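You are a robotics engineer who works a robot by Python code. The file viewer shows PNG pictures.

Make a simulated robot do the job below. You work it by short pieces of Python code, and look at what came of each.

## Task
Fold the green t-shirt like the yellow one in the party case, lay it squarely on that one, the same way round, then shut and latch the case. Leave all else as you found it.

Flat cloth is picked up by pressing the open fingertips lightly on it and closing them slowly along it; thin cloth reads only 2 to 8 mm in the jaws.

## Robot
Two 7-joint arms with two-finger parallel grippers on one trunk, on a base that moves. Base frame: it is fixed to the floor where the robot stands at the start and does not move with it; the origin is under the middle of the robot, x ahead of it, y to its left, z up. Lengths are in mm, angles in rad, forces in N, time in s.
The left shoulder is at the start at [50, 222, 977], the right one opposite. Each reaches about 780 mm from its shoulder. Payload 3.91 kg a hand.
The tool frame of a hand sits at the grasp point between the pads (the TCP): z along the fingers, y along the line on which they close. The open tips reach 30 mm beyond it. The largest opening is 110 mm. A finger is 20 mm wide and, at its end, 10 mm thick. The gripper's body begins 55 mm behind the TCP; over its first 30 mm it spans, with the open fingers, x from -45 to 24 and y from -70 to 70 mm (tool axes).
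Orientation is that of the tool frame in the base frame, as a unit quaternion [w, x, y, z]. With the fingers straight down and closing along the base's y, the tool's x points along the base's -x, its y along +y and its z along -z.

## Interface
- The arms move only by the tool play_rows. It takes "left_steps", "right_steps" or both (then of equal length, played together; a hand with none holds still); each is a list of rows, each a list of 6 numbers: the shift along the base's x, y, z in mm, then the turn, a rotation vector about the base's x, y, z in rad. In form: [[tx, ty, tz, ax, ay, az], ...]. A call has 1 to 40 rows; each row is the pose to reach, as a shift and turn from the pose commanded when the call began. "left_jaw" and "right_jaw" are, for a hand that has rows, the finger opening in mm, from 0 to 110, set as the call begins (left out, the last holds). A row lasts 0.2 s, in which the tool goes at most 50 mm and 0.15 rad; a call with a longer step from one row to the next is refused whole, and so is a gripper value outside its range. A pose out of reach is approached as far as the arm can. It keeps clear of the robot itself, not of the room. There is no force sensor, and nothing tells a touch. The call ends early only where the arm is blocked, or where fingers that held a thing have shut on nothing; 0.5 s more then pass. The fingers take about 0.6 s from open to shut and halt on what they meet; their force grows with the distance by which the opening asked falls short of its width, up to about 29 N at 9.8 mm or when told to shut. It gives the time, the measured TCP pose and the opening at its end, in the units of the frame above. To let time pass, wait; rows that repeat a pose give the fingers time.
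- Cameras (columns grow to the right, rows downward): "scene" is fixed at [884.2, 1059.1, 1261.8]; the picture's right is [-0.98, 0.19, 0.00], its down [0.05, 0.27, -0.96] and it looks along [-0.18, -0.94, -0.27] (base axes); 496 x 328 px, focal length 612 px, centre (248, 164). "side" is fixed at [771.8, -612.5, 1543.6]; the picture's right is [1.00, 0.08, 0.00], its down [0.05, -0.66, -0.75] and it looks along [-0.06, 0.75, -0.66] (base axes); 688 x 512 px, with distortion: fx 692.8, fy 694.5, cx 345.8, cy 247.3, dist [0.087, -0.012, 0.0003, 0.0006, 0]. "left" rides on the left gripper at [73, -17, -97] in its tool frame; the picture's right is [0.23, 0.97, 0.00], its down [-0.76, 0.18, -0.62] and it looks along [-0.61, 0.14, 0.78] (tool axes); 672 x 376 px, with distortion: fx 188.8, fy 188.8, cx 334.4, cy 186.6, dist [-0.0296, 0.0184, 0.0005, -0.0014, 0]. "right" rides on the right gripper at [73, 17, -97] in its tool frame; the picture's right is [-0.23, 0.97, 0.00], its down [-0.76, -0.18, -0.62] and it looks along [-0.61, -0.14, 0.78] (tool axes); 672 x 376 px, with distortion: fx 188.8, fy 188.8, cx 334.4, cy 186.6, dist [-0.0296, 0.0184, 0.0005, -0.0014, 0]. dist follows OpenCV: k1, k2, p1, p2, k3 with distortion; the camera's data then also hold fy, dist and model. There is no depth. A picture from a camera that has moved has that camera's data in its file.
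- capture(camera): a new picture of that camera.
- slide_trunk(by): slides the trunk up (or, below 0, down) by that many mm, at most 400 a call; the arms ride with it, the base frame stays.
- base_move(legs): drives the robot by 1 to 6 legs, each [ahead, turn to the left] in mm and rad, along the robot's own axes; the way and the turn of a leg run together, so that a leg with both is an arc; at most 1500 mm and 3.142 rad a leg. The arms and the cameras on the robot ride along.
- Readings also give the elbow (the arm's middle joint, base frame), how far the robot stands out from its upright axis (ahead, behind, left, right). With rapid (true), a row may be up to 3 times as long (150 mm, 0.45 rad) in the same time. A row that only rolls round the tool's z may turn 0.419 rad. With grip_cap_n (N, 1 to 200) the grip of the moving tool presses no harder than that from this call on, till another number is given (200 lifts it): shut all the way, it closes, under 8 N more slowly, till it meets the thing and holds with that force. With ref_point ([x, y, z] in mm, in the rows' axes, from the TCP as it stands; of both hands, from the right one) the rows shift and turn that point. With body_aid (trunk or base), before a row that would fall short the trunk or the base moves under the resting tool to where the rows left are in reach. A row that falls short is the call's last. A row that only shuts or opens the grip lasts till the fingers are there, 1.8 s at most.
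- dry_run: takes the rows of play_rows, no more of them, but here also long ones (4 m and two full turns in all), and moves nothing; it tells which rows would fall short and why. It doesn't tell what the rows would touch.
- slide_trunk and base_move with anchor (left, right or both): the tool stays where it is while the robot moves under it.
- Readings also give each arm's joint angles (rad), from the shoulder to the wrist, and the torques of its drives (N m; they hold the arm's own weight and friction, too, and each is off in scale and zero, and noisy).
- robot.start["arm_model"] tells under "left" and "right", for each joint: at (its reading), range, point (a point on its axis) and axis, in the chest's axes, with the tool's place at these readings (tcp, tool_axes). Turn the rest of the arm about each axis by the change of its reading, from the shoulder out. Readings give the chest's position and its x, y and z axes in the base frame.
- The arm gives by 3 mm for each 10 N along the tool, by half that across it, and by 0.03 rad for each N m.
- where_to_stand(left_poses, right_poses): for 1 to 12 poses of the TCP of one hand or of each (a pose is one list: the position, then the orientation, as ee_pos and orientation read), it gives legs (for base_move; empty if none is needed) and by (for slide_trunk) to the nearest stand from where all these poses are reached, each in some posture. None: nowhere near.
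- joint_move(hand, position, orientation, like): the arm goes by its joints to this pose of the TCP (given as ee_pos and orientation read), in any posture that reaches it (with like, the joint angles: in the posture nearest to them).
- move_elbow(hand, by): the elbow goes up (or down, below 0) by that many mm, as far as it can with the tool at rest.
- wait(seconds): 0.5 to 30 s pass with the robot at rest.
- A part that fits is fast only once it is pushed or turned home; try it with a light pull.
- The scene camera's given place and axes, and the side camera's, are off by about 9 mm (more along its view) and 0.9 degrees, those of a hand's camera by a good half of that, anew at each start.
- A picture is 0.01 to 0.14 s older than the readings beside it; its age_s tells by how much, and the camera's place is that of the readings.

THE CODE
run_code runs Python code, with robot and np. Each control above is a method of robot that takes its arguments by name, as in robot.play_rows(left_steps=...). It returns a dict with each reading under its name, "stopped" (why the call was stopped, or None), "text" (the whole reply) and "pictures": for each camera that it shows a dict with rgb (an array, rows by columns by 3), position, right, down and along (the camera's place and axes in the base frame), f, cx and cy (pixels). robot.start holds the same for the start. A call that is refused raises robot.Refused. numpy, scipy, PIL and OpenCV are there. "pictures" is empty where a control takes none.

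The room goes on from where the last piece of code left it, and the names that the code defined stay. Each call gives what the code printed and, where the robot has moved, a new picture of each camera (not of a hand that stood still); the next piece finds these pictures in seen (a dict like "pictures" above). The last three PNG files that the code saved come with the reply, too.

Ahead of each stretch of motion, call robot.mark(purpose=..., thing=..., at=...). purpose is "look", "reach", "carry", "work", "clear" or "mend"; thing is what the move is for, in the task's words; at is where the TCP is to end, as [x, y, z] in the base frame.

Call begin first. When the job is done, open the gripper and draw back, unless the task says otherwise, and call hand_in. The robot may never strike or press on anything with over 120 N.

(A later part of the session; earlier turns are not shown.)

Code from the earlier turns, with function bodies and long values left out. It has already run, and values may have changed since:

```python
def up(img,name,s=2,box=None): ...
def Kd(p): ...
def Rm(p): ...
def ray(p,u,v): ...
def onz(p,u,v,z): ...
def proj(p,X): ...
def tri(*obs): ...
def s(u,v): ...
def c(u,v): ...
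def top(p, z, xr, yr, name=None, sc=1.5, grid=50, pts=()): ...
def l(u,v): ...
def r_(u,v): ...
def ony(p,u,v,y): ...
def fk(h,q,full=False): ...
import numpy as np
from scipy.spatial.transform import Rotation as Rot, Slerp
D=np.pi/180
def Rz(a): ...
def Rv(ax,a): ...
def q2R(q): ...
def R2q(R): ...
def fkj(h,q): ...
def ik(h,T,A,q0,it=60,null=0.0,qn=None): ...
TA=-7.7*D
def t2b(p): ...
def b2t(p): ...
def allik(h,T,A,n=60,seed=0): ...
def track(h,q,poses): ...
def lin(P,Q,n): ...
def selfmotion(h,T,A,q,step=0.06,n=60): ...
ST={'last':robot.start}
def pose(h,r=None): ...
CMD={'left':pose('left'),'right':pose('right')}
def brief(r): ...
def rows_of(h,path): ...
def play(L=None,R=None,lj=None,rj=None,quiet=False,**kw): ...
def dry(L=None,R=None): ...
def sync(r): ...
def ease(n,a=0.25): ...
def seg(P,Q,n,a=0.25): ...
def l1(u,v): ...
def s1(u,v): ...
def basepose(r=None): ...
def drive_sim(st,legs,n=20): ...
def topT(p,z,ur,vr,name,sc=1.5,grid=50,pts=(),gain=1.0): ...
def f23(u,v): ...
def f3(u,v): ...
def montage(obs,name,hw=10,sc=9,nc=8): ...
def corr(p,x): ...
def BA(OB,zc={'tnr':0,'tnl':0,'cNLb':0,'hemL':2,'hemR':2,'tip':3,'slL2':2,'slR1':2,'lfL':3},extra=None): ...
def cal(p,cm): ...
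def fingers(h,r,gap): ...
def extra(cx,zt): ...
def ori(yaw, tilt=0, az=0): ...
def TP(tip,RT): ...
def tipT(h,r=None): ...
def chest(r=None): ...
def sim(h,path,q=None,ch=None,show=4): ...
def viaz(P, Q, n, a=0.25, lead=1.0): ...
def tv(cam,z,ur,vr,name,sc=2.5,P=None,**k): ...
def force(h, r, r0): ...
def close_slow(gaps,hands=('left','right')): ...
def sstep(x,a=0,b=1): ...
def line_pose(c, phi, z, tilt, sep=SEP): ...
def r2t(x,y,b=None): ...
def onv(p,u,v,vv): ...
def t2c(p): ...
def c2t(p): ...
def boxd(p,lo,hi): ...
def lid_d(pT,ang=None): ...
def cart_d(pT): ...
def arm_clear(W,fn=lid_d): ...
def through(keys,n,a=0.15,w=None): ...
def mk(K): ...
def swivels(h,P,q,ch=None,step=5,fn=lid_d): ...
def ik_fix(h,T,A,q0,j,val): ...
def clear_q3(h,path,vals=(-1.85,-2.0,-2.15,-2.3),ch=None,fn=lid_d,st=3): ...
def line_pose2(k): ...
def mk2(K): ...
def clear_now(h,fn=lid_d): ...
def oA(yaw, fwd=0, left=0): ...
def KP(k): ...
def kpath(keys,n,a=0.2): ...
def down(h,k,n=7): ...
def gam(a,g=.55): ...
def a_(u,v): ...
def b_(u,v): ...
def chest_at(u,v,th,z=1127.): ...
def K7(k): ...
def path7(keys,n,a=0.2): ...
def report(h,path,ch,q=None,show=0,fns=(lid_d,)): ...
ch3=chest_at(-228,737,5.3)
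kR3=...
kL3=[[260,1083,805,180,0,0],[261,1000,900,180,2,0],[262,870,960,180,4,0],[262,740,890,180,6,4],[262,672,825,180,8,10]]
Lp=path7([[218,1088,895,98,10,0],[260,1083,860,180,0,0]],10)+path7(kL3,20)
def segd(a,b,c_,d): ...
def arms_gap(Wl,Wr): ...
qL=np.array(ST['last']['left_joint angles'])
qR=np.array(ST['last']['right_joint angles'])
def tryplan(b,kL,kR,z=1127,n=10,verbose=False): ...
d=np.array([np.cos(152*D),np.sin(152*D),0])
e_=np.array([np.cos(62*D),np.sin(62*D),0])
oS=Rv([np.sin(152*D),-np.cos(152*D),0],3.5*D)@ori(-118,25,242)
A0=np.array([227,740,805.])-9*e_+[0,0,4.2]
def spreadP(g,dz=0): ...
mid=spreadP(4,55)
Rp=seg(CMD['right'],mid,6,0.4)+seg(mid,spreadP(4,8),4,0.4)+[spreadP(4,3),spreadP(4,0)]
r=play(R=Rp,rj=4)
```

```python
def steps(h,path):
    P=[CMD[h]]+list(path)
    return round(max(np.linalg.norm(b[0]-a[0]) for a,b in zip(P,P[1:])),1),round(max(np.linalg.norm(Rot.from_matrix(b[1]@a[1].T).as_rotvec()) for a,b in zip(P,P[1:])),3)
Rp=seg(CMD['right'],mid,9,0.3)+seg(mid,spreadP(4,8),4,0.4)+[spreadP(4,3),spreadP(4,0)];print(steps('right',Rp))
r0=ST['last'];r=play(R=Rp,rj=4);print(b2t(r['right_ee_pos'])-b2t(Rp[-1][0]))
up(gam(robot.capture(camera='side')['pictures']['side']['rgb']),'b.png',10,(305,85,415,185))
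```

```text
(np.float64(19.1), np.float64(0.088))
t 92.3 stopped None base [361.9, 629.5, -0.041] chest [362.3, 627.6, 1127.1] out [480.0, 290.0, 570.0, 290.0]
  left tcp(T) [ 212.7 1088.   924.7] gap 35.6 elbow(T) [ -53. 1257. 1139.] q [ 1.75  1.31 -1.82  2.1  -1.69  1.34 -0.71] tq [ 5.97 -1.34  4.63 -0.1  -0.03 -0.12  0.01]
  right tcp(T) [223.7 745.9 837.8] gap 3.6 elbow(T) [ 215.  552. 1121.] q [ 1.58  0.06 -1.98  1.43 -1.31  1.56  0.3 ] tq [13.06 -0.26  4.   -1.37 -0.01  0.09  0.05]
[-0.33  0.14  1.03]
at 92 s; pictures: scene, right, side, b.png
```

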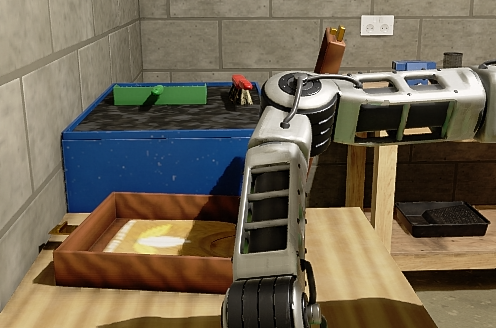

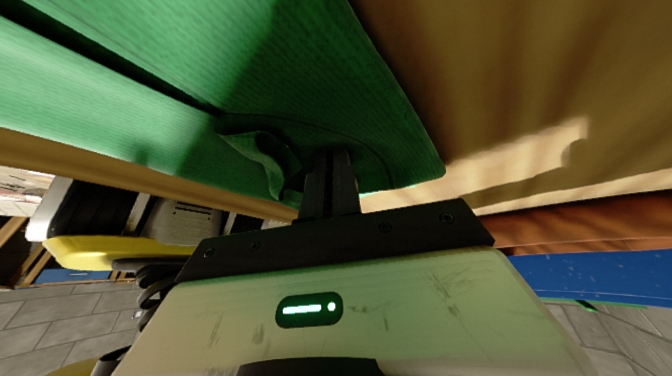

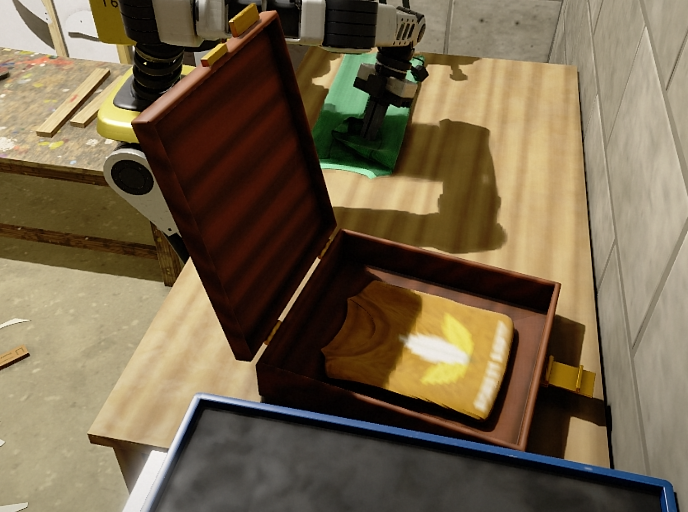

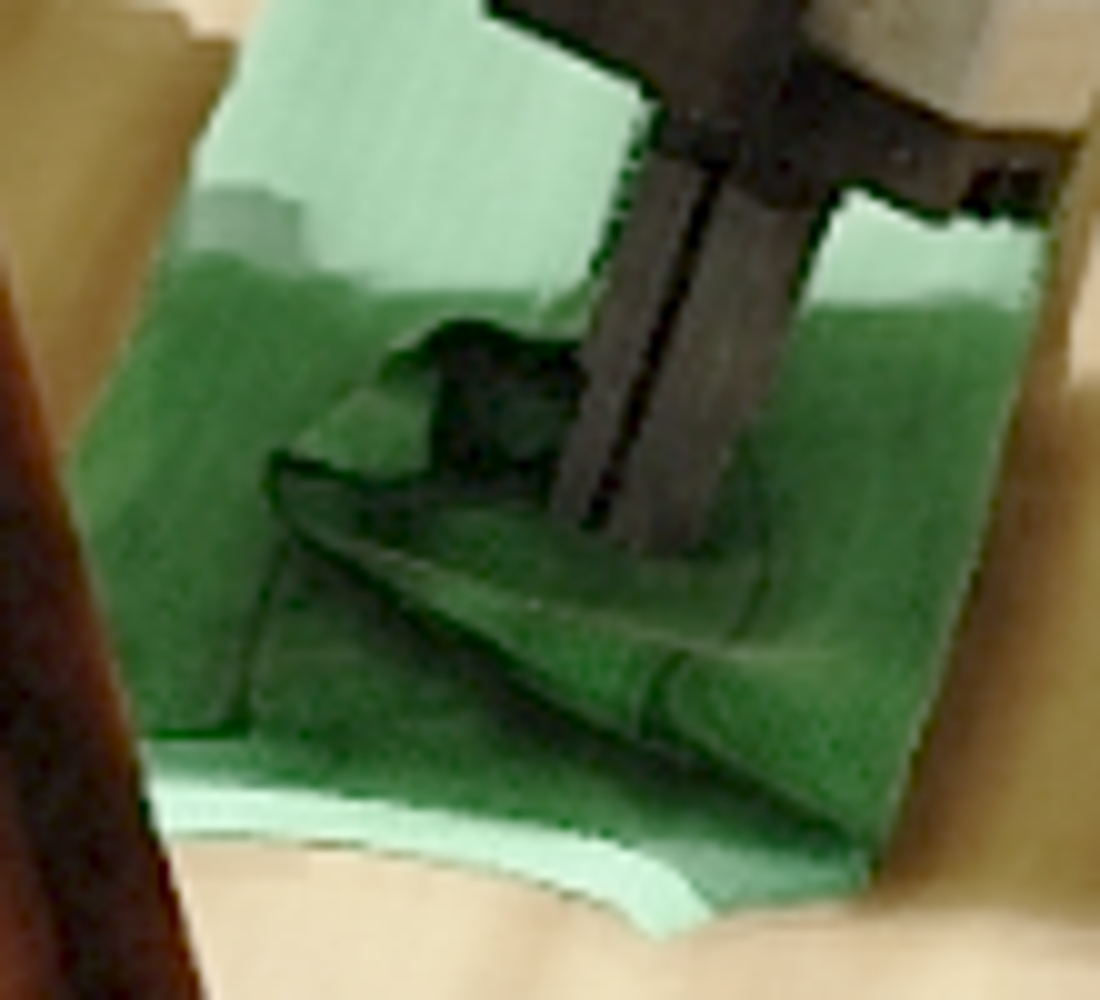

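```python
for g in (20,38,56,74,94):
    r=play(R=[spreadP(g)],rj=g,quiet=True);print(r['t'],r['right_finger_gap'],b2t(r['right_ee_pos'])-b2t(CMD['right'][0]))
up(gam(robot.capture(camera='side')['pictures']['side']['rgb']),'b.png',10,(305,85,415,185))
up(gam(robot.capture(camera='right')['pictures']['right']['rgb']),'a.png',3,(100,0,560,260))
```

```text
93.0 20.5 [ 0.19 -0.06  1.15]
93.9 37.6 [-0.06  0.36  0.8 ]
95.0 55.8 [-0.38 -0.14  0.95]
95.7 73.6 [ 0.02 -0.04  0.7 ]
96.7 93.7 [-0.09  0.11  0.99]
at 97 s; pictures: scene, right, side, b.png, a.png
```

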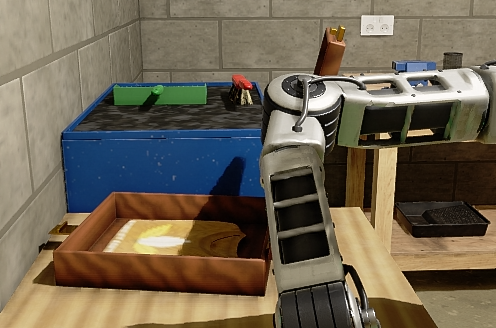

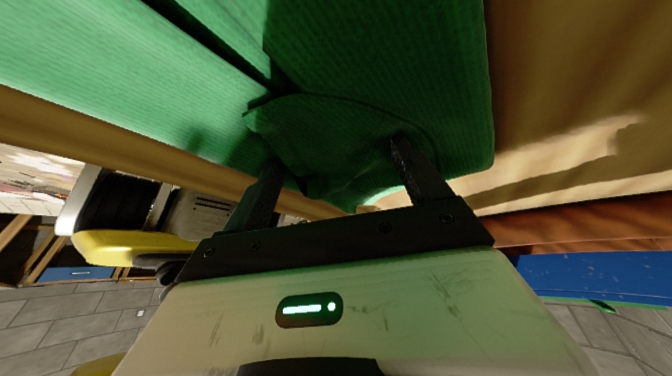

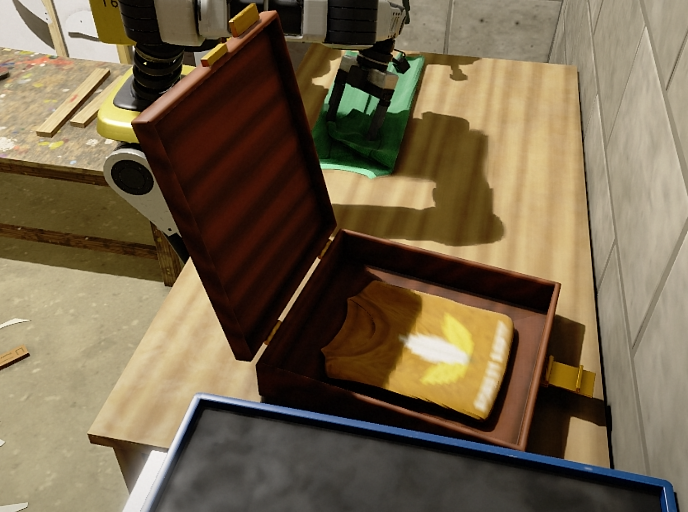

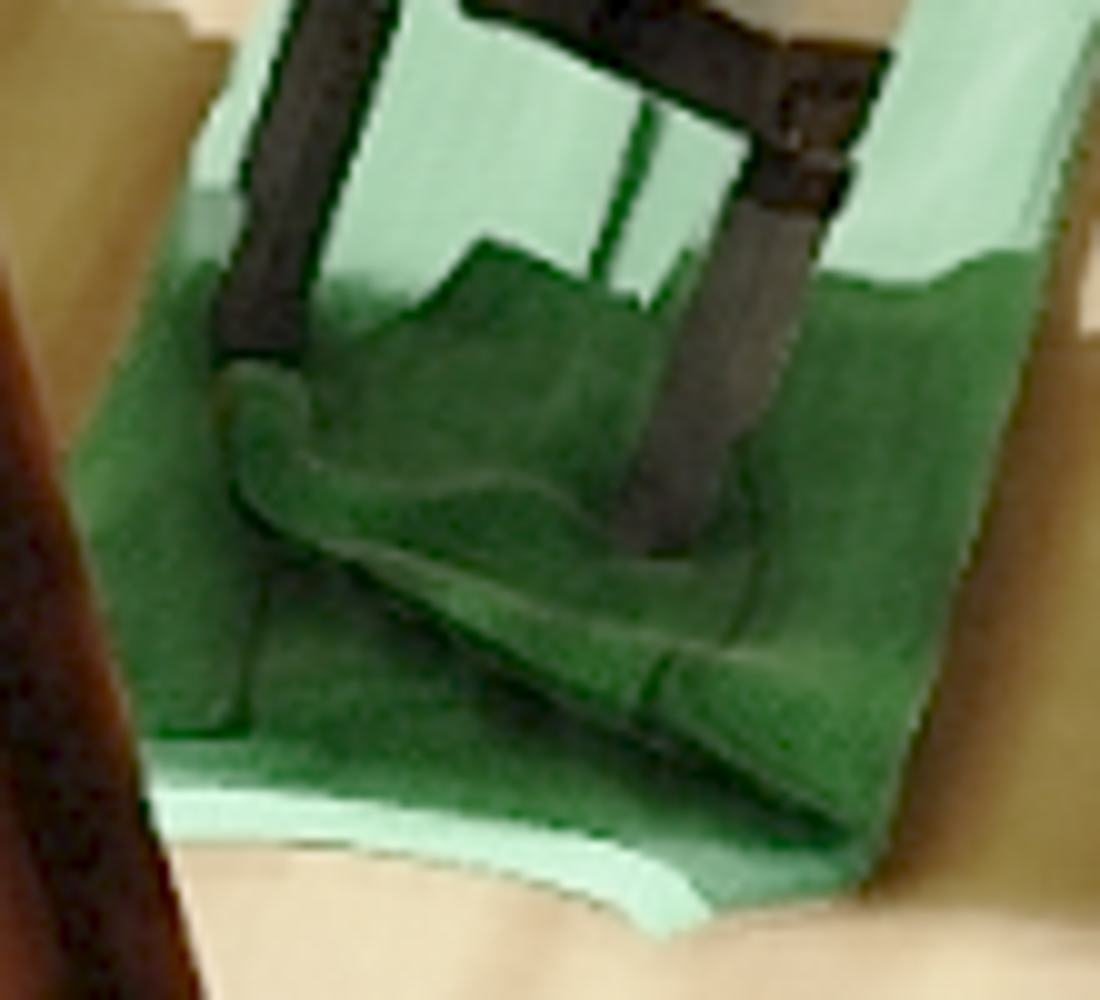

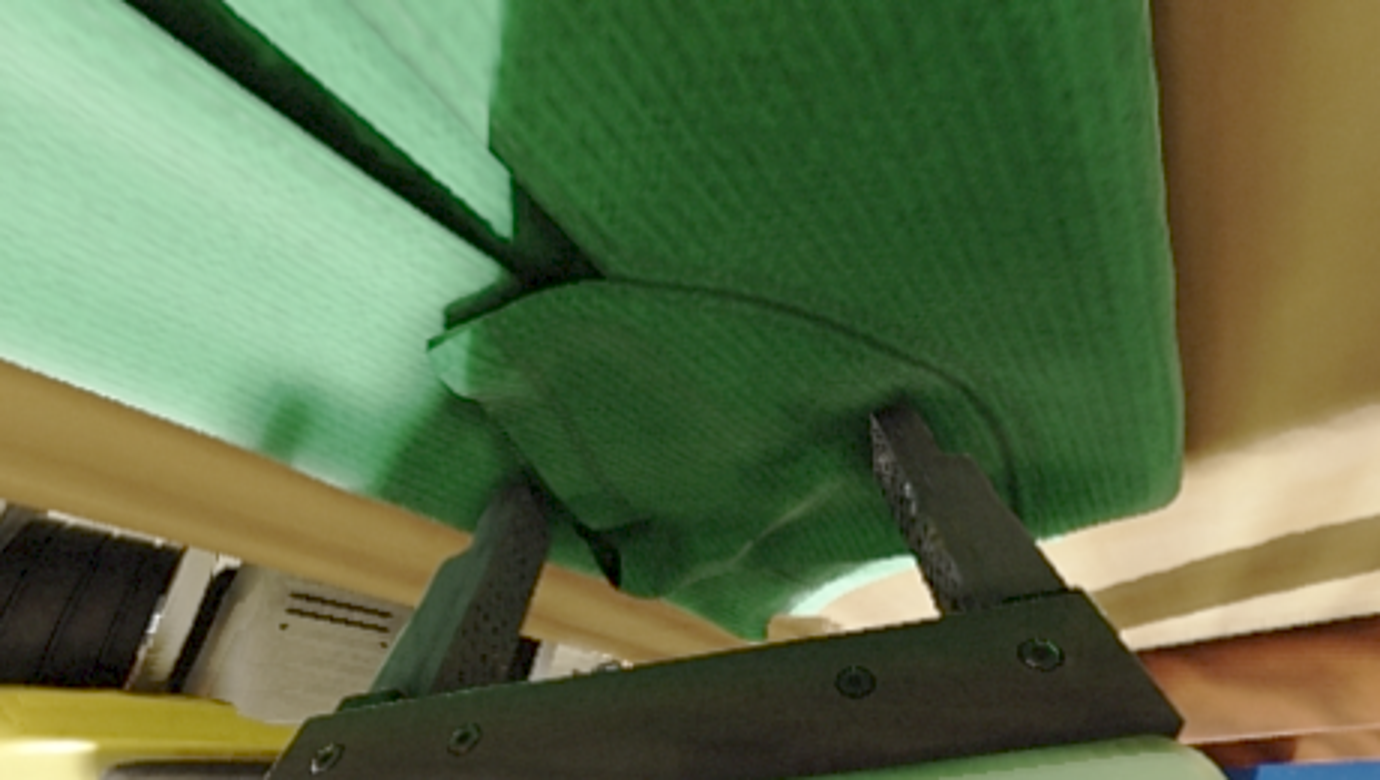

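```python
qL=np.array(ST['last']['left_joint angles']);qR=np.array(ST['last']['right_joint angles'])
for th_ in (25,30,34):
  for fl,fr in ((8,15),(18,10),(22,5)):
    kRr=[[261,1085,850,-175,fr,0],[261,1085,805,-175,fr,0],[262,980,900,-180,fr/2,0],[262,860,960,-180,0,-8],[262,740,900,-180,0,-16],[262,636,825,-180,0,-22]]
    kLl=[[126,1085,850,0,fl,0],[126,1085,805,0,fl,0],[126,980,900,0,fl,-5],[126,860,960,0,fl,-12],[126,740,900,0,fl,-22],[126,636,825,0,fl,-28]]
    print(th_,fl,fr,tryplan((-153.4,743.6,th_),kLl,kRr))
```

```text
25 8 15 (0, 23, 19, 18, array([-115.,  314.]), np.float64(0.89), np.float64(-0.27))
25 18 10 (0, 26, 22, 67, array([-115.,  314.]), np.float64(0.7), np.float64(-0.32))
25 22 5 (0, 62, 20, 90, array([-115.,  314.]), np.float64(0.84), np.float64(-0.23))
30 8 15 (0, 0, 50, 12, array([-87., 323.]), np.float64(0.78), np.float64(-0.32))
30 18 10 (0, 0, 51, 60, array([-87., 323.]), np.float64(0.71), np.float64(-0.31))
30 22 5 (0, 0, 52, 87, array([-87., 323.]), np.float64(0.61), np.float64(-0.32))
34 8 15 (0, 0, 54, 12, array([-64., 328.]), np.float64(0.92), np.float64(-0.32))
34 18 10 (0, 0, 55, 60, array([-64., 328.]), np.float64(0.86), np.float64(-0.31))
34 22 5 (0, 0, 56, 87, array([-64., 328.]), np.float64(0.79), np.float64(-0.31))
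at 97 s; pictures: none, as the robot has not moved
```

```python
b0=basepose();TH=31.
def pre(P,dth,b=None):
    b=b or basepose();c0=t2b([b[0],b[1],0]);R=Rz(-dth);return c0+R@(P[0]-c0),R@P[1]
dth=TH*D-b0[2]
gR=[262,1081,805,-178,8,0];gL=[132,1081,807,0,18,0]
pR=pre(K7([*gR[:2],880,*gR[3:]]),dth);pL=pre(K7([*gL[:2],880,*gL[3:]]),dth)
print(b2t(pR[0]),b2t(pL[0]))
up_=spreadP(94,60)
N=22
def blend(P,M,Q,n,a=0.2):
    # quadratic Bezier through a guide pose
    out=[];rv=Rot.from_matrix(Q[1]@P[1].T).as_rotvec()
    for k in ease(n,a):
        p=(1-k)**2*P[0]+2*k*(1-k)*M+k*k*Q[0];out.append((p,Rot.from_rotvec(rv*sstep(k,0.08,1)*0.5+rv*k*0.5).as_matrix()@P[1]))
    return out
Rp=blend(CMD['right'],CMD['right'][0]+[0,0,130],pR,N);Lp=seg(CMD['left'],pL,N,0.15)
print(steps('right',Rp),steps('left',Lp))
a=sim('right',Rp,show=7);b=sim('left',Lp,show=7);print([round(arms_gap(x[1],y[1])) for x,y in zip(a,b)][::2],[round(arm_clear(W)) for q,W in a][::2]);dry(Lp,Rp);
```

```text
[363.34 869.88 909.71] [241.56 928.36 908.53]
(np.float64(20.7), np.float64(0.119)) (np.float64(8.7), np.float64(0.115))
r 0 e 0.0 0.0 q [ 1.58  0.02 -1.96  1.51 -1.29  1.55  0.43] elb [ 213.  566. 1121.] wr [ 231.  833. 1013.]
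r 7 e 0.0 0.0 q [ 1.72  0.09 -1.88  1.57 -1.22  1.52  0.8 ] elb [ 213.  545. 1165.] wr [ 243.  821. 1085.]
r 14 e 0.0 0.0 q [ 1.8   0.02 -1.91  1.38 -1.28  1.37  1.43] elb [ 207.  565. 1190.] wr [ 279.  835. 1118.]
r 21 e 0.0 0.0 q [ 1.69 -0.24 -1.97  0.82 -1.33  1.35  1.53] elb [ 192.  640. 1154.] wr [ 340.  881. 1098.]
l 0 e 0.0 0.0 q [ 1.74  1.3  -1.82  2.1  -1.69  1.34 -0.73] elb [ -52. 1257. 1139.] wr [ 180. 1087. 1111.]
l 7 e 0.1 0.0 q [ 1.73  1.18 -1.84  2.17 -1.78  1.28 -1.22] elb [ -17. 1246. 1143.] wr [ 177. 1036. 1103.]
l 14 e 0.1 0.0 q [ 1.72  1.02 -1.87  2.19 -1.83  1.19 -1.84] elb [  25. 1226. 1148.] wr [ 179.  988. 1095.]
l 21 e 0.0 0.0 q [ 1.73  0.89 -1.89  2.15 -1.82  1.12 -2.35] elb [  58. 1204. 1152.] wr [ 189.  954. 1089.]
[165, 155, 140, 131, 123, 112, 97, 80, 66, 60, 61] [96, 93, 88, 82, 79, 79, 84, 93, 107, 126, 138]
dry: every row is in reach
at 97 s; pictures: scene, side
```

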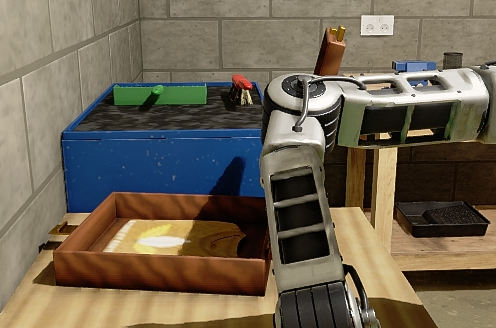

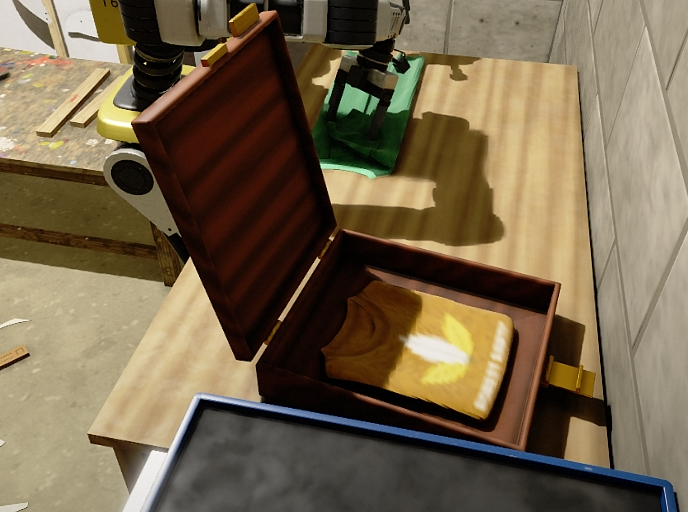

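```python
robot.mark(purpose='reach',thing='green t-shirt',at=[float(x) for x in K7(gR)[0]])
r=play(Lp,Rp)
r=robot.base_move(legs=[[0,float(dth)]]);sync(r);print(basepose(),tipT('left'),tipT('right'))
P10={c_:robot.capture(camera=c_)['pictures'][c_] for c_ in ('side','left','right')}
up(gam(P10['side']['rgb'],.7),'a.png',5,(290,30,560,200))
tv('right',806,(40,400),(600,1180),'b.png',2.4,P=P10,gain=1.4,pts=[(252,1063),(252,1099)])
tv('left',806,(40,400),(600,1180),'c.png',2.4,P=P10,gain=1.4,pts=[(122,1063),(122,1099)]);
```

```text
t 101.5 stopped None base [361.9, 629.5, -0.041] chest [362.4, 627.6, 1125.1] out [590.0, 290.0, 510.0, 290.0]
  left tcp(T) [241.4 928.4 909.2] gap 35.6 elbow(T) [  57. 1205. 1149.] q [ 1.72  0.89 -1.87  2.15 -1.82  1.13 -2.36] tq [ 7.58 -0.27  4.65 -0.2  -0.05 -0.19  0.04]
  right tcp(T) [363.4 870.3 909.7] gap 93.7 elbow(T) [ 191.  642. 1153.] q [ 1.7  -0.25 -1.97  0.81 -1.32  1.35  1.53] tq [15.91  1.04  3.31 -2.97 -0.11  0.02  0.16]
t 107.0 stopped stopped in leg 1: the robot was blocked (the scanner: something stands in the base's way); the commanded pose is now the measured one base [362.6, 626.0, 0.28] chest [362.4, 627.6, 1125.1] out [590.0, 290.0, 510.0, 290.0]
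  left tcp(T) [ 163.2 1042.3  909.2] gap 35.6 elbow(T) [ -98. 1247. 1149.] q [ 1.72  0.89 -1.87  2.15 -1.82  1.13 -2.36] tq [ 7.82 -0.57  4.49  0.   -0.11 -0.14  0.01]
  right tcp(T) [ 297.3 1025.2  909.8] gap 93.7 elbow(T) [ 205.  754. 1153.] q [ 1.7  -0.25 -1.97  0.81 -1.32  1.35  1.53] tq [15.95  1.17  3.17 -2.87 -0.19  0.01  0.09]
(np.float64(-151.96212027073477), np.float64(740.3144426544864), 0.41439035240356337) [ 172.47 1041.05  880.69] [ 301.52 1024.54  880.1 ]
at 107 s; pictures: scene, right, left, side, a.png, b.png, c.png
```

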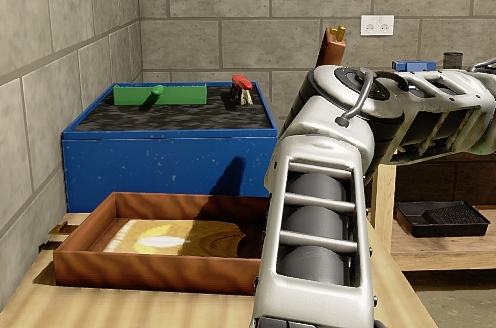

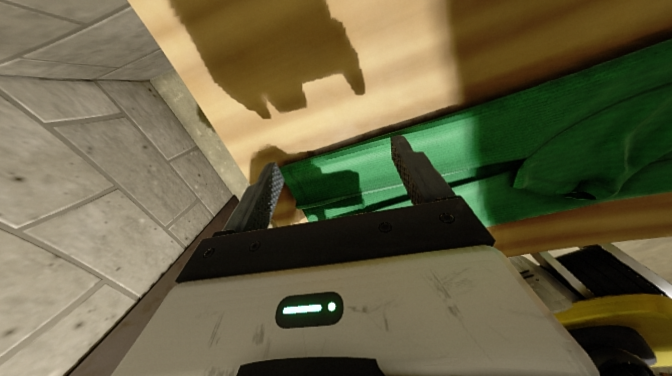

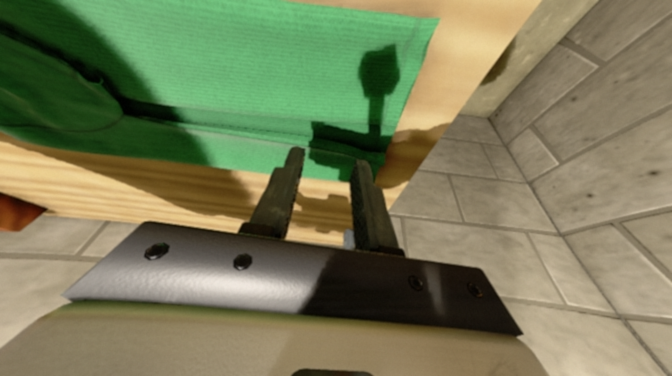

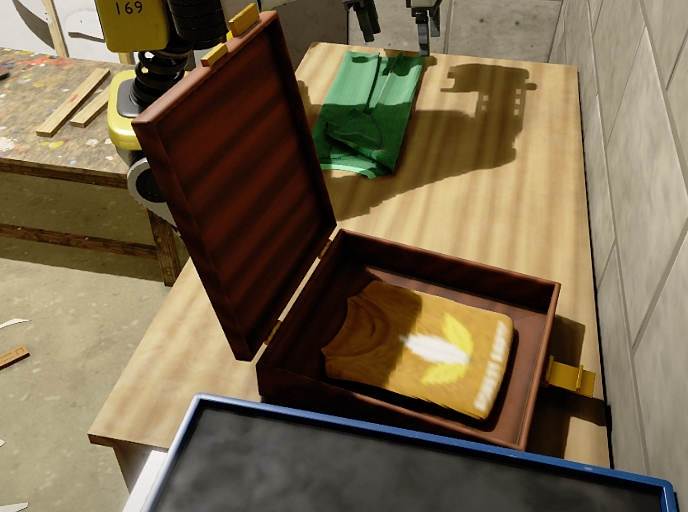

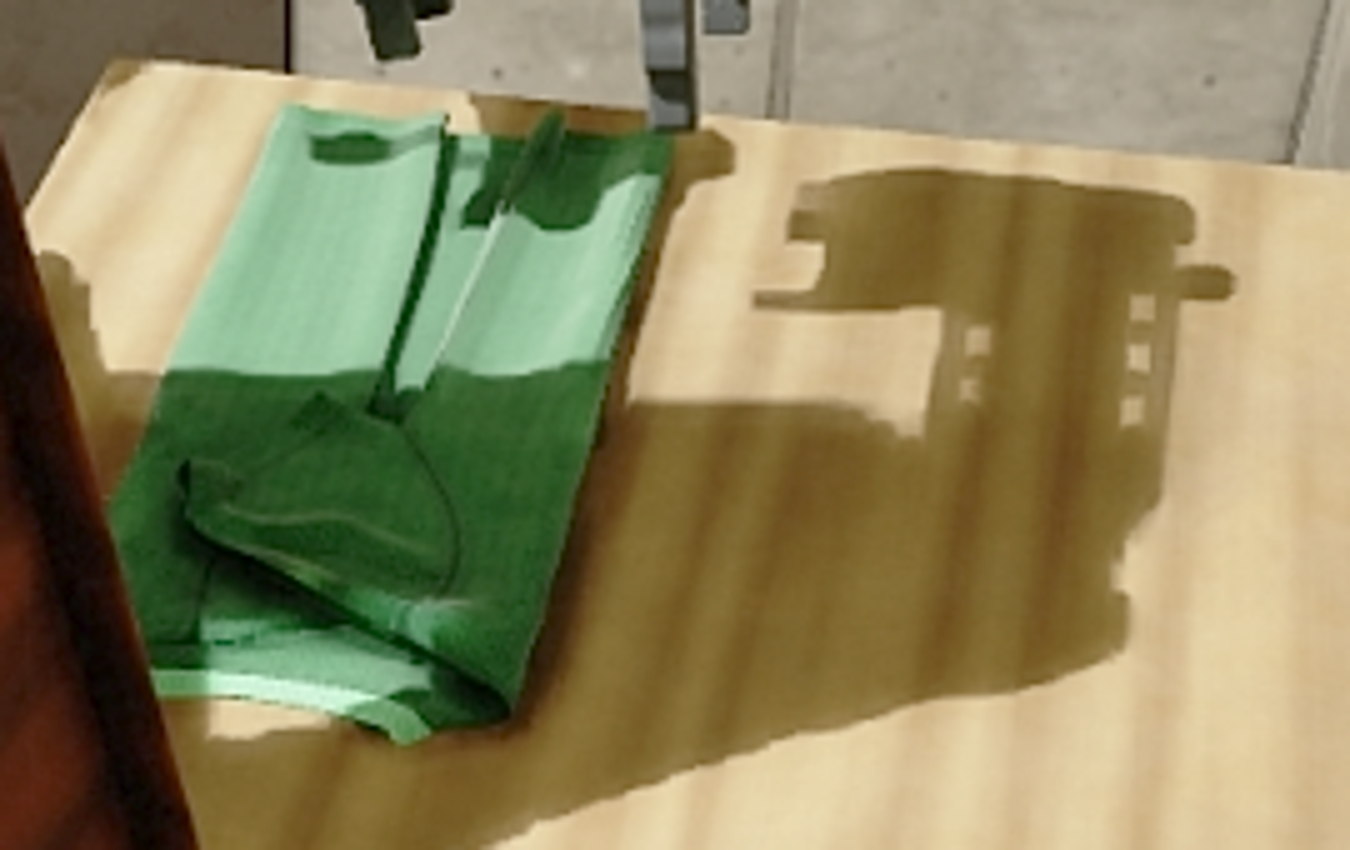

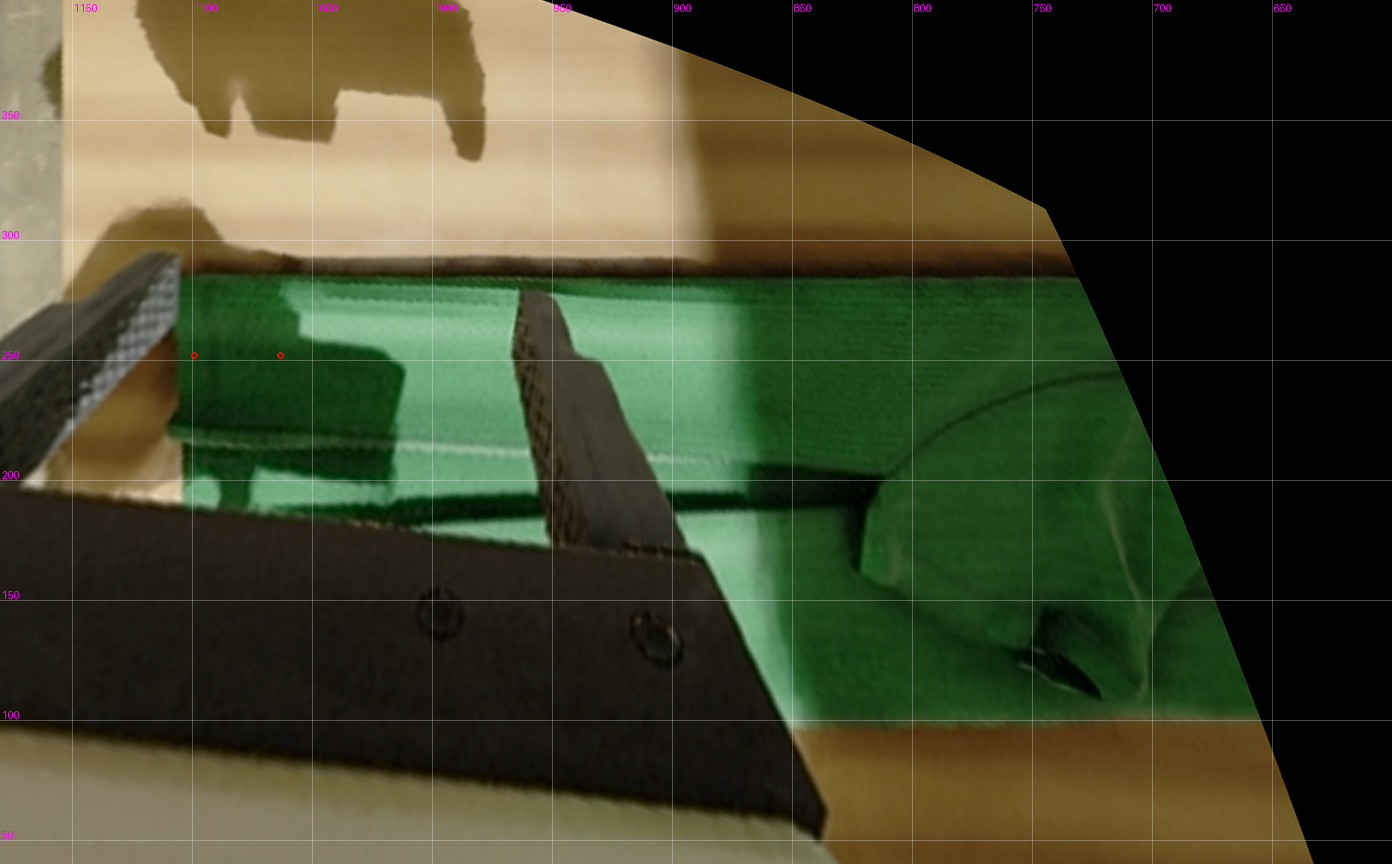

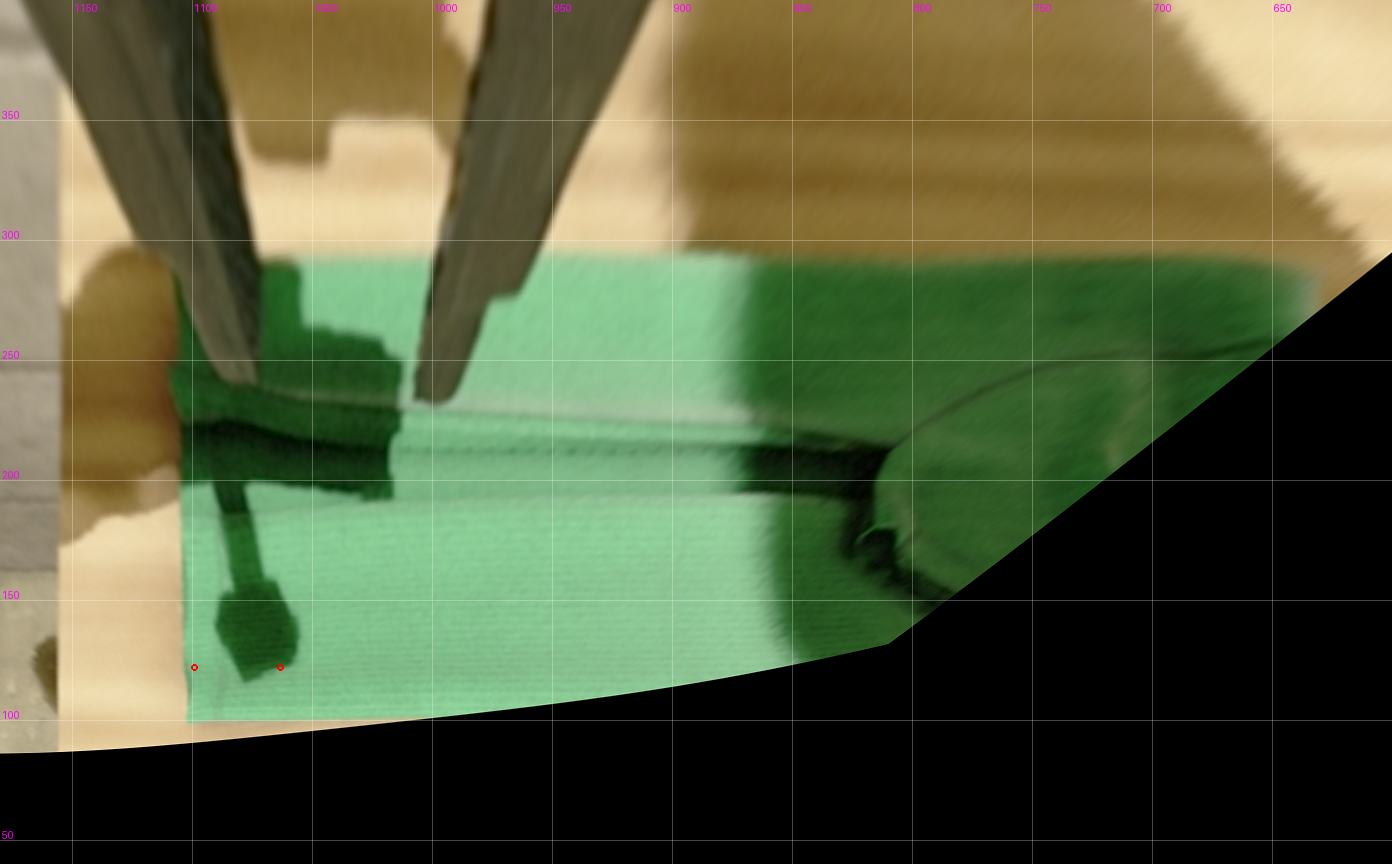

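```python
qL=np.array(ST['last']['left_joint angles']);qR=np.array(ST['last']['right_joint angles'])
b0=basepose()
for leg in ((0,0),(-30,.12),(-45,.2)):
  u_,v_,t_=drive_sim(b0,[leg])[-1]
  for yaw,ln in ((-178,8),(-160,16),(-150,20)):
    az=(yaw+180)*D
    kRr=[[262,1081,850,yaw,ln*np.cos(az),ln*np.sin(az)],[262,1081,805,yaw,ln*np.cos(az),ln*np.sin(az)],[262,980,900,(yaw-180)/2,5,0],[262,860,960,-180,0,-12],[262,740,900,-180,0,-24],[262,636,825,-180,0,-32]]
    kLl=[[132,1081,850,0,22,0],[132,1081,807,0,22,0],[132,980,900,0,20,-5],[132,860,960,0,18,-14],[132,740,900,0,18,-26],[132,636,825,0,18,-32]]
    print(leg,yaw,ln,tryplan((u_,v_,t_/D),kLl,kRr,n=14))
dry(R=[K7([262,1081,805,-178,8,0])]);dry(R=[K7([262,1081,805,-160,15,5.5])]);
```

```text
(0, 0) -178 8 (0, 58, 54, 74, array([-121.,  315.]), np.float64(0.85), np.float64(-0.25))
(0, 0) -160 16 (0, 0, 57, 50, array([-121.,  315.]), np.float64(0.74), np.float64(-0.38))
(0, 0) -150 20 (0, 0, 81, 45, array([-121.,  315.]), np.float64(0.91), np.float64(-0.35))
(-30, 0.12) -178 8 (0, 5, 41, 71, array([-53., 326.]), np.float64(0.44), np.float64(-0.35))
(-30, 0.12) -160 16 (0, 0, 79, 50, array([-53., 326.]), np.float64(0.75), np.float64(-0.28))
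(-30, 0.12) -150 20 (0, 0, 81, 45, array([-53., 326.]), np.float64(0.92), np.float64(-0.22))
(-45, 0.2) -178 8 (0, 0, 79, 72, array([-12., 329.]), np.float64(0.37), np.float64(-0.33))
(-45, 0.2) -160 16 (0, 0, 80, 50, array([-12., 329.]), np.float64(0.79), np.float64(-0.2))
(-45, 0.2) -150 20 (0, 0, 81, 45, array([-12., 329.]), np.float64(0.96), np.float64(-0.2))
dry: right hand would fall short: row 1 (row 1: joint 2 at its end (1 is at the shoulder); short by 32.0 mm and 0.035 rad; no clear posture reaches the last pose from here; it does with the base 100.0 mm ahead and 0.0 to the left and the trunk moved by -300.0; it does with the tool turned by [0.524, -0.052, 0.07] rad about the base axes; with body_aid the robot looks for a place from which the rows are in reach)
dry: right hand would fall short: row 1 (row 1: the arm would meet the other arm; short by 16.0 mm and 0.07 rad; the last pose is in reach with the trunk moved by -50.0 mm; with body_aid the robot looks for a place from which the rows are in reach)
at 107 s; pictures: scene, side
```

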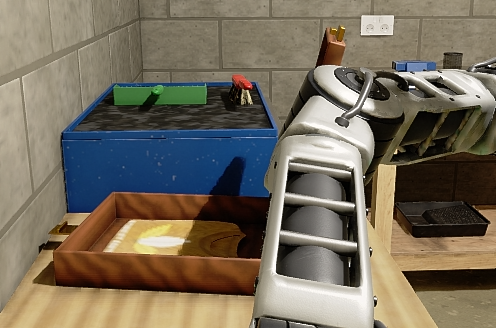

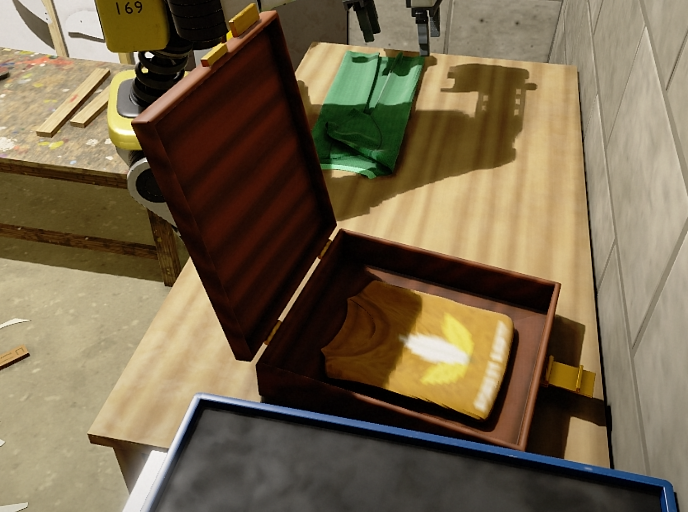

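```python
yaw,ln=-155,18;az=(yaw+180)*D
gR=[266,1085,806,yaw,ln*np.cos(az),ln*np.sin(az)];gL=[131,1080,807,0,24,0]
def upk(k,dz): k=list(k);k[2]+=dz;return k
Rd=path7([upk([301.5,1024.5,880,-185,8,0],0),upk(gR,45),upk(gR,9)],9,0.3);Ld=path7([[172.5,1041,880.7,-7.3,18,-2],upk(gL,45),upk(gL,9)],9,0.3)
Rd+= [K7(upk(gR,3)),K7(gR)];Ld+=[K7(upk(gL,3)),K7(gL)]
kRr=[gR,[264,990,895,-168,8,0],[263,860,965,-180,2,-12],[262,735,895,-180,0,-24],[262,640,825,-180,0,-30]]
kLl=[gL,[131,990,895,0,22,-5],[131,860,965,0,20,-14],[131,735,895,0,18,-24],[131,640,825,0,18,-30]]
Rf=path7(kRr,24,.15);Lf=path7(kLl,24,.15)
print(steps('right',Rd+Rf),steps('left',Ld+Lf));dry(Ld+Lf,Rd+Rf)
a=sim('right',Rd+Rf,show=5);b=sim('left',Ld+Lf,show=5);print([round(arms_gap(x[1],y[1])) for x,y in zip(a,b)][::2],[round(arm_clear(W)) for q,W in a][::2]);clear_q3('right',Rf,st=3)
```

```text
(np.float64(28.3), np.float64(0.154)) (np.float64(27.6), np.float64(0.05))
dry: every row is in reach
r 0 e 0.0 0.0 q [ 1.7  -0.23 -1.97  0.86 -1.34  1.31  1.52] elb [ 208.  750. 1156.] wr [ 266. 1027. 1098.]
r 5 e 0.0 0.0 q [ 1.66 -0.37 -2.02  0.85 -1.49  1.15  1.23] elb [ 181.  779. 1140.] wr [ 205. 1056. 1062.]
r 10 e 0.1 0.0 q [ 1.51 -0.38 -1.99  0.78 -1.64  1.13  1.22] elb [ 178.  782. 1100.] wr [ 205. 1056. 1015.]
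r 15 e 0.0 0.0 q [ 1.68 -0.16 -1.89  1.11 -1.52  1.28  1.4 ] elb [ 222.  734. 1149.] wr [ 224. 1015. 1082.]
r 20 e 0.0 0.0 q [ 1.85  0.12 -1.82  1.42 -1.32  1.53  1.6 ] elb [ 252.  658. 1204.] wr [ 248.  943. 1163.]
r 25 e 0.0 0.0 q [ 1.9   0.36 -1.89  1.69 -1.27  1.65  1.66] elb [ 266.  587. 1212.] wr [ 260.  869. 1152.]
r 30 e 0.0 0.0 q [ 1.82  0.56 -2.1   1.92 -1.44  1.61  1.68] elb [ 274.  527. 1179.] wr [ 262.  789. 1058.]
r 34 e 0.0 0.0 q [ 1.77  0.65 -2.2   1.97 -1.56  1.56  1.68] elb [ 272.  501. 1162.] wr [ 262.  750. 1016.]
l 0 e 0.1 0.0 q [ 1.72  0.9  -1.88  2.17 -1.84  1.13 -2.34] elb [-102. 1248. 1149.] wr [ 100. 1051. 1089.]
l 5 e 0.0 0.0 q [ 1.63  1.13 -1.96  2.31 -2.13  1.03 -2.22] elb [-167. 1263. 1126.] wr [  42. 1080. 1047.]
l 10 e 0.0 0.0 q [ 1.53  1.1  -2.    2.25 -2.26  0.96 -2.16] elb [-158. 1261. 1111.] wr [  41. 1080. 1008.]
l 15 e 0.0 0.0 q [ 1.66  0.99 -1.89  2.38 -2.05  1.11 -2.05] elb [-126. 1256. 1135.] wr [  46. 1033. 1073.]
l 20 e 0.0 0.0 q [ 1.79  0.69 -1.67  2.4  -1.74  1.21 -1.79] elb [ -47. 1220. 1177.] wr [  53.  950. 1151.]
l 25 e 0.0 0.0 q [ 1.72  0.34 -1.65  2.3  -1.83  1.13 -1.5 ] elb [  34. 1153. 1167.] wr [  62.  867. 1136.]
l 30 e 0.0 0.0 q [ 1.47  0.02 -1.79  2.1  -2.2   1.02 -1.29] elb [  83. 1070. 1091.] wr [  66.  785. 1046.]
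l 34 e 0.0 0.0 q [ 1.35 -0.11 -1.86  1.96 -2.33  0.97 -1.25] elb [  88. 1032. 1056.] wr [  66.  748. 1005.]
[62, 63, 61, 58, 57, 57, 59, 66, 73, 78, 83, 86, 86, 86, 85, 84, 84, 84] [161, 162, 162, 162, 162, 162, 162, 161, 157, 150, 141, 129, 117, 107, 95, 82, 71, 66]
  q3 -1.85 [162, 161, 154, 141, 124, 105, 82, 52] end elbow [ 267.  474. 1100.] [ 1.49  0.76 -1.85  1.97 -1.72  1.81  1.66]
  q3 -2.0 [162, 161, 155, 143, 126, 108, 86, 60] end elbow [ 271.  483. 1126.] [ 1.61  0.72 -2.    1.97 -1.65  1.71  1.67]
  q3 -2.15 [162, 162, 157, 146, 131, 113, 93, 69] end elbow [ 272.  496. 1152.] [ 1.73  0.67 -2.15  1.97 -1.59  1.6   1.68]
  q3 -2.3 [162, 162, 159, 151, 139, 122, 102, 79] end elbow [ 272.  513. 1181.] [ 1.84  0.6  -2.3   1.97 -1.51  1.48  1.67]
at 107 s; pictures: scene, side
```

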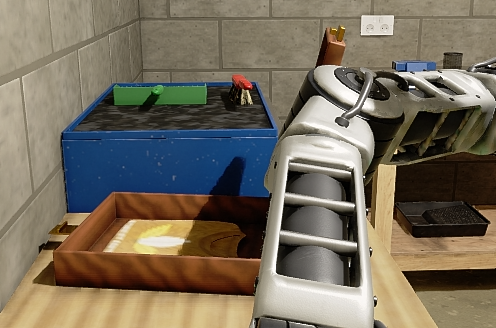

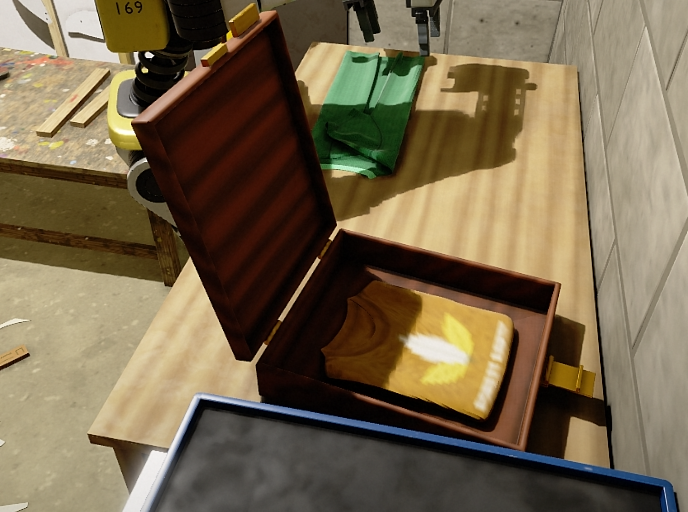

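```python
gL=[131,1078,807,0,24,0]
def desc(h,k,n=10):
    M=K7(upk(k,9));g=K7(upk(k,55))[0]
    return blend(CMD[h],g,M,n,0.3)+[K7(upk(k,3)),K7(k)]
Rd=desc('right',gR);Ld=desc('left',gL);print(steps('right',Rd),steps('left',Ld))
r0=ST['last'];r=play(Ld,Rd,lj=36,rj=36)
eL=b2t(r['left_ee_pos'])-b2t(CMD['left'][0]);eR=b2t(r['right_ee_pos'])-b2t(CMD['right'][0]);print(eL,eR)
def pinch():
    r=play([CMD['left']]*2,[CMD['right']]*2,lj=0,rj=0,grip_cap_n=7.5,quiet=True);print(r['t'],r['left_finger_gap'],r['right_finger_gap'])
    r=play([CMD['left']],[CMD['right']],lj=0,rj=0,grip_cap_n=200,quiet=True);print(r['t'],r['left_finger_gap'],r['right_finger_gap'])
if min(eL[2],eR[2])>0.9 and not r['stopped']:
    robot.mark(purpose='work',thing='green t-shirt',at=[float(x) for x in CMD['right'][0]]);pinch()
P11={c_:robot.capture(camera=c_)['pictures'][c_] for c_ in ('side','left','right')}
up(gam(P11['left']['rgb'],.7),'a.png',3,(100,0,560,260));up(gam(P11['right']['rgb'],.6),'b.png',3,(100,0,560,260))
tv('side',803,(40,400),(570,1160),'c.png',2.4,P=P11,gain=1.3);
```

```text
(np.float64(16.1), np.float64(0.104)) (np.float64(14.0), np.float64(0.031))
t 109.7 stopped None base [362.6, 626.0, 0.28] chest [362.0, 627.3, 1126.4] out [570.0, 290.0, 540.0, 290.0]
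  left tcp(T) [ 119.  1078.   836.1] gap 35.6 elbow(T) [-157. 1261. 1109.] q [ 1.51  1.09 -1.98  2.26 -2.26  0.98 -2.16] tq [ 4.97 -0.73  2.92  0.98 -0.03 -0.29  0.07]
  right tcp(T) [ 257.6 1080.9  836.2] gap 35.6 elbow(T) [ 176.  784. 1106.] q [ 1.53 -0.39 -2.03  0.78 -1.58  1.11  1.22] tq [12.49 -0.62  2.16 -1.86 -0.06 -0.1   0.14]
[ 0.24 -0.03  1.69] [ 0.   -0.22  1.67]
112.7 3.6 4.6
113.2 3.6 3.6
at 113 s; pictures: scene, right, left, side, a.png, b.png, c.png
```

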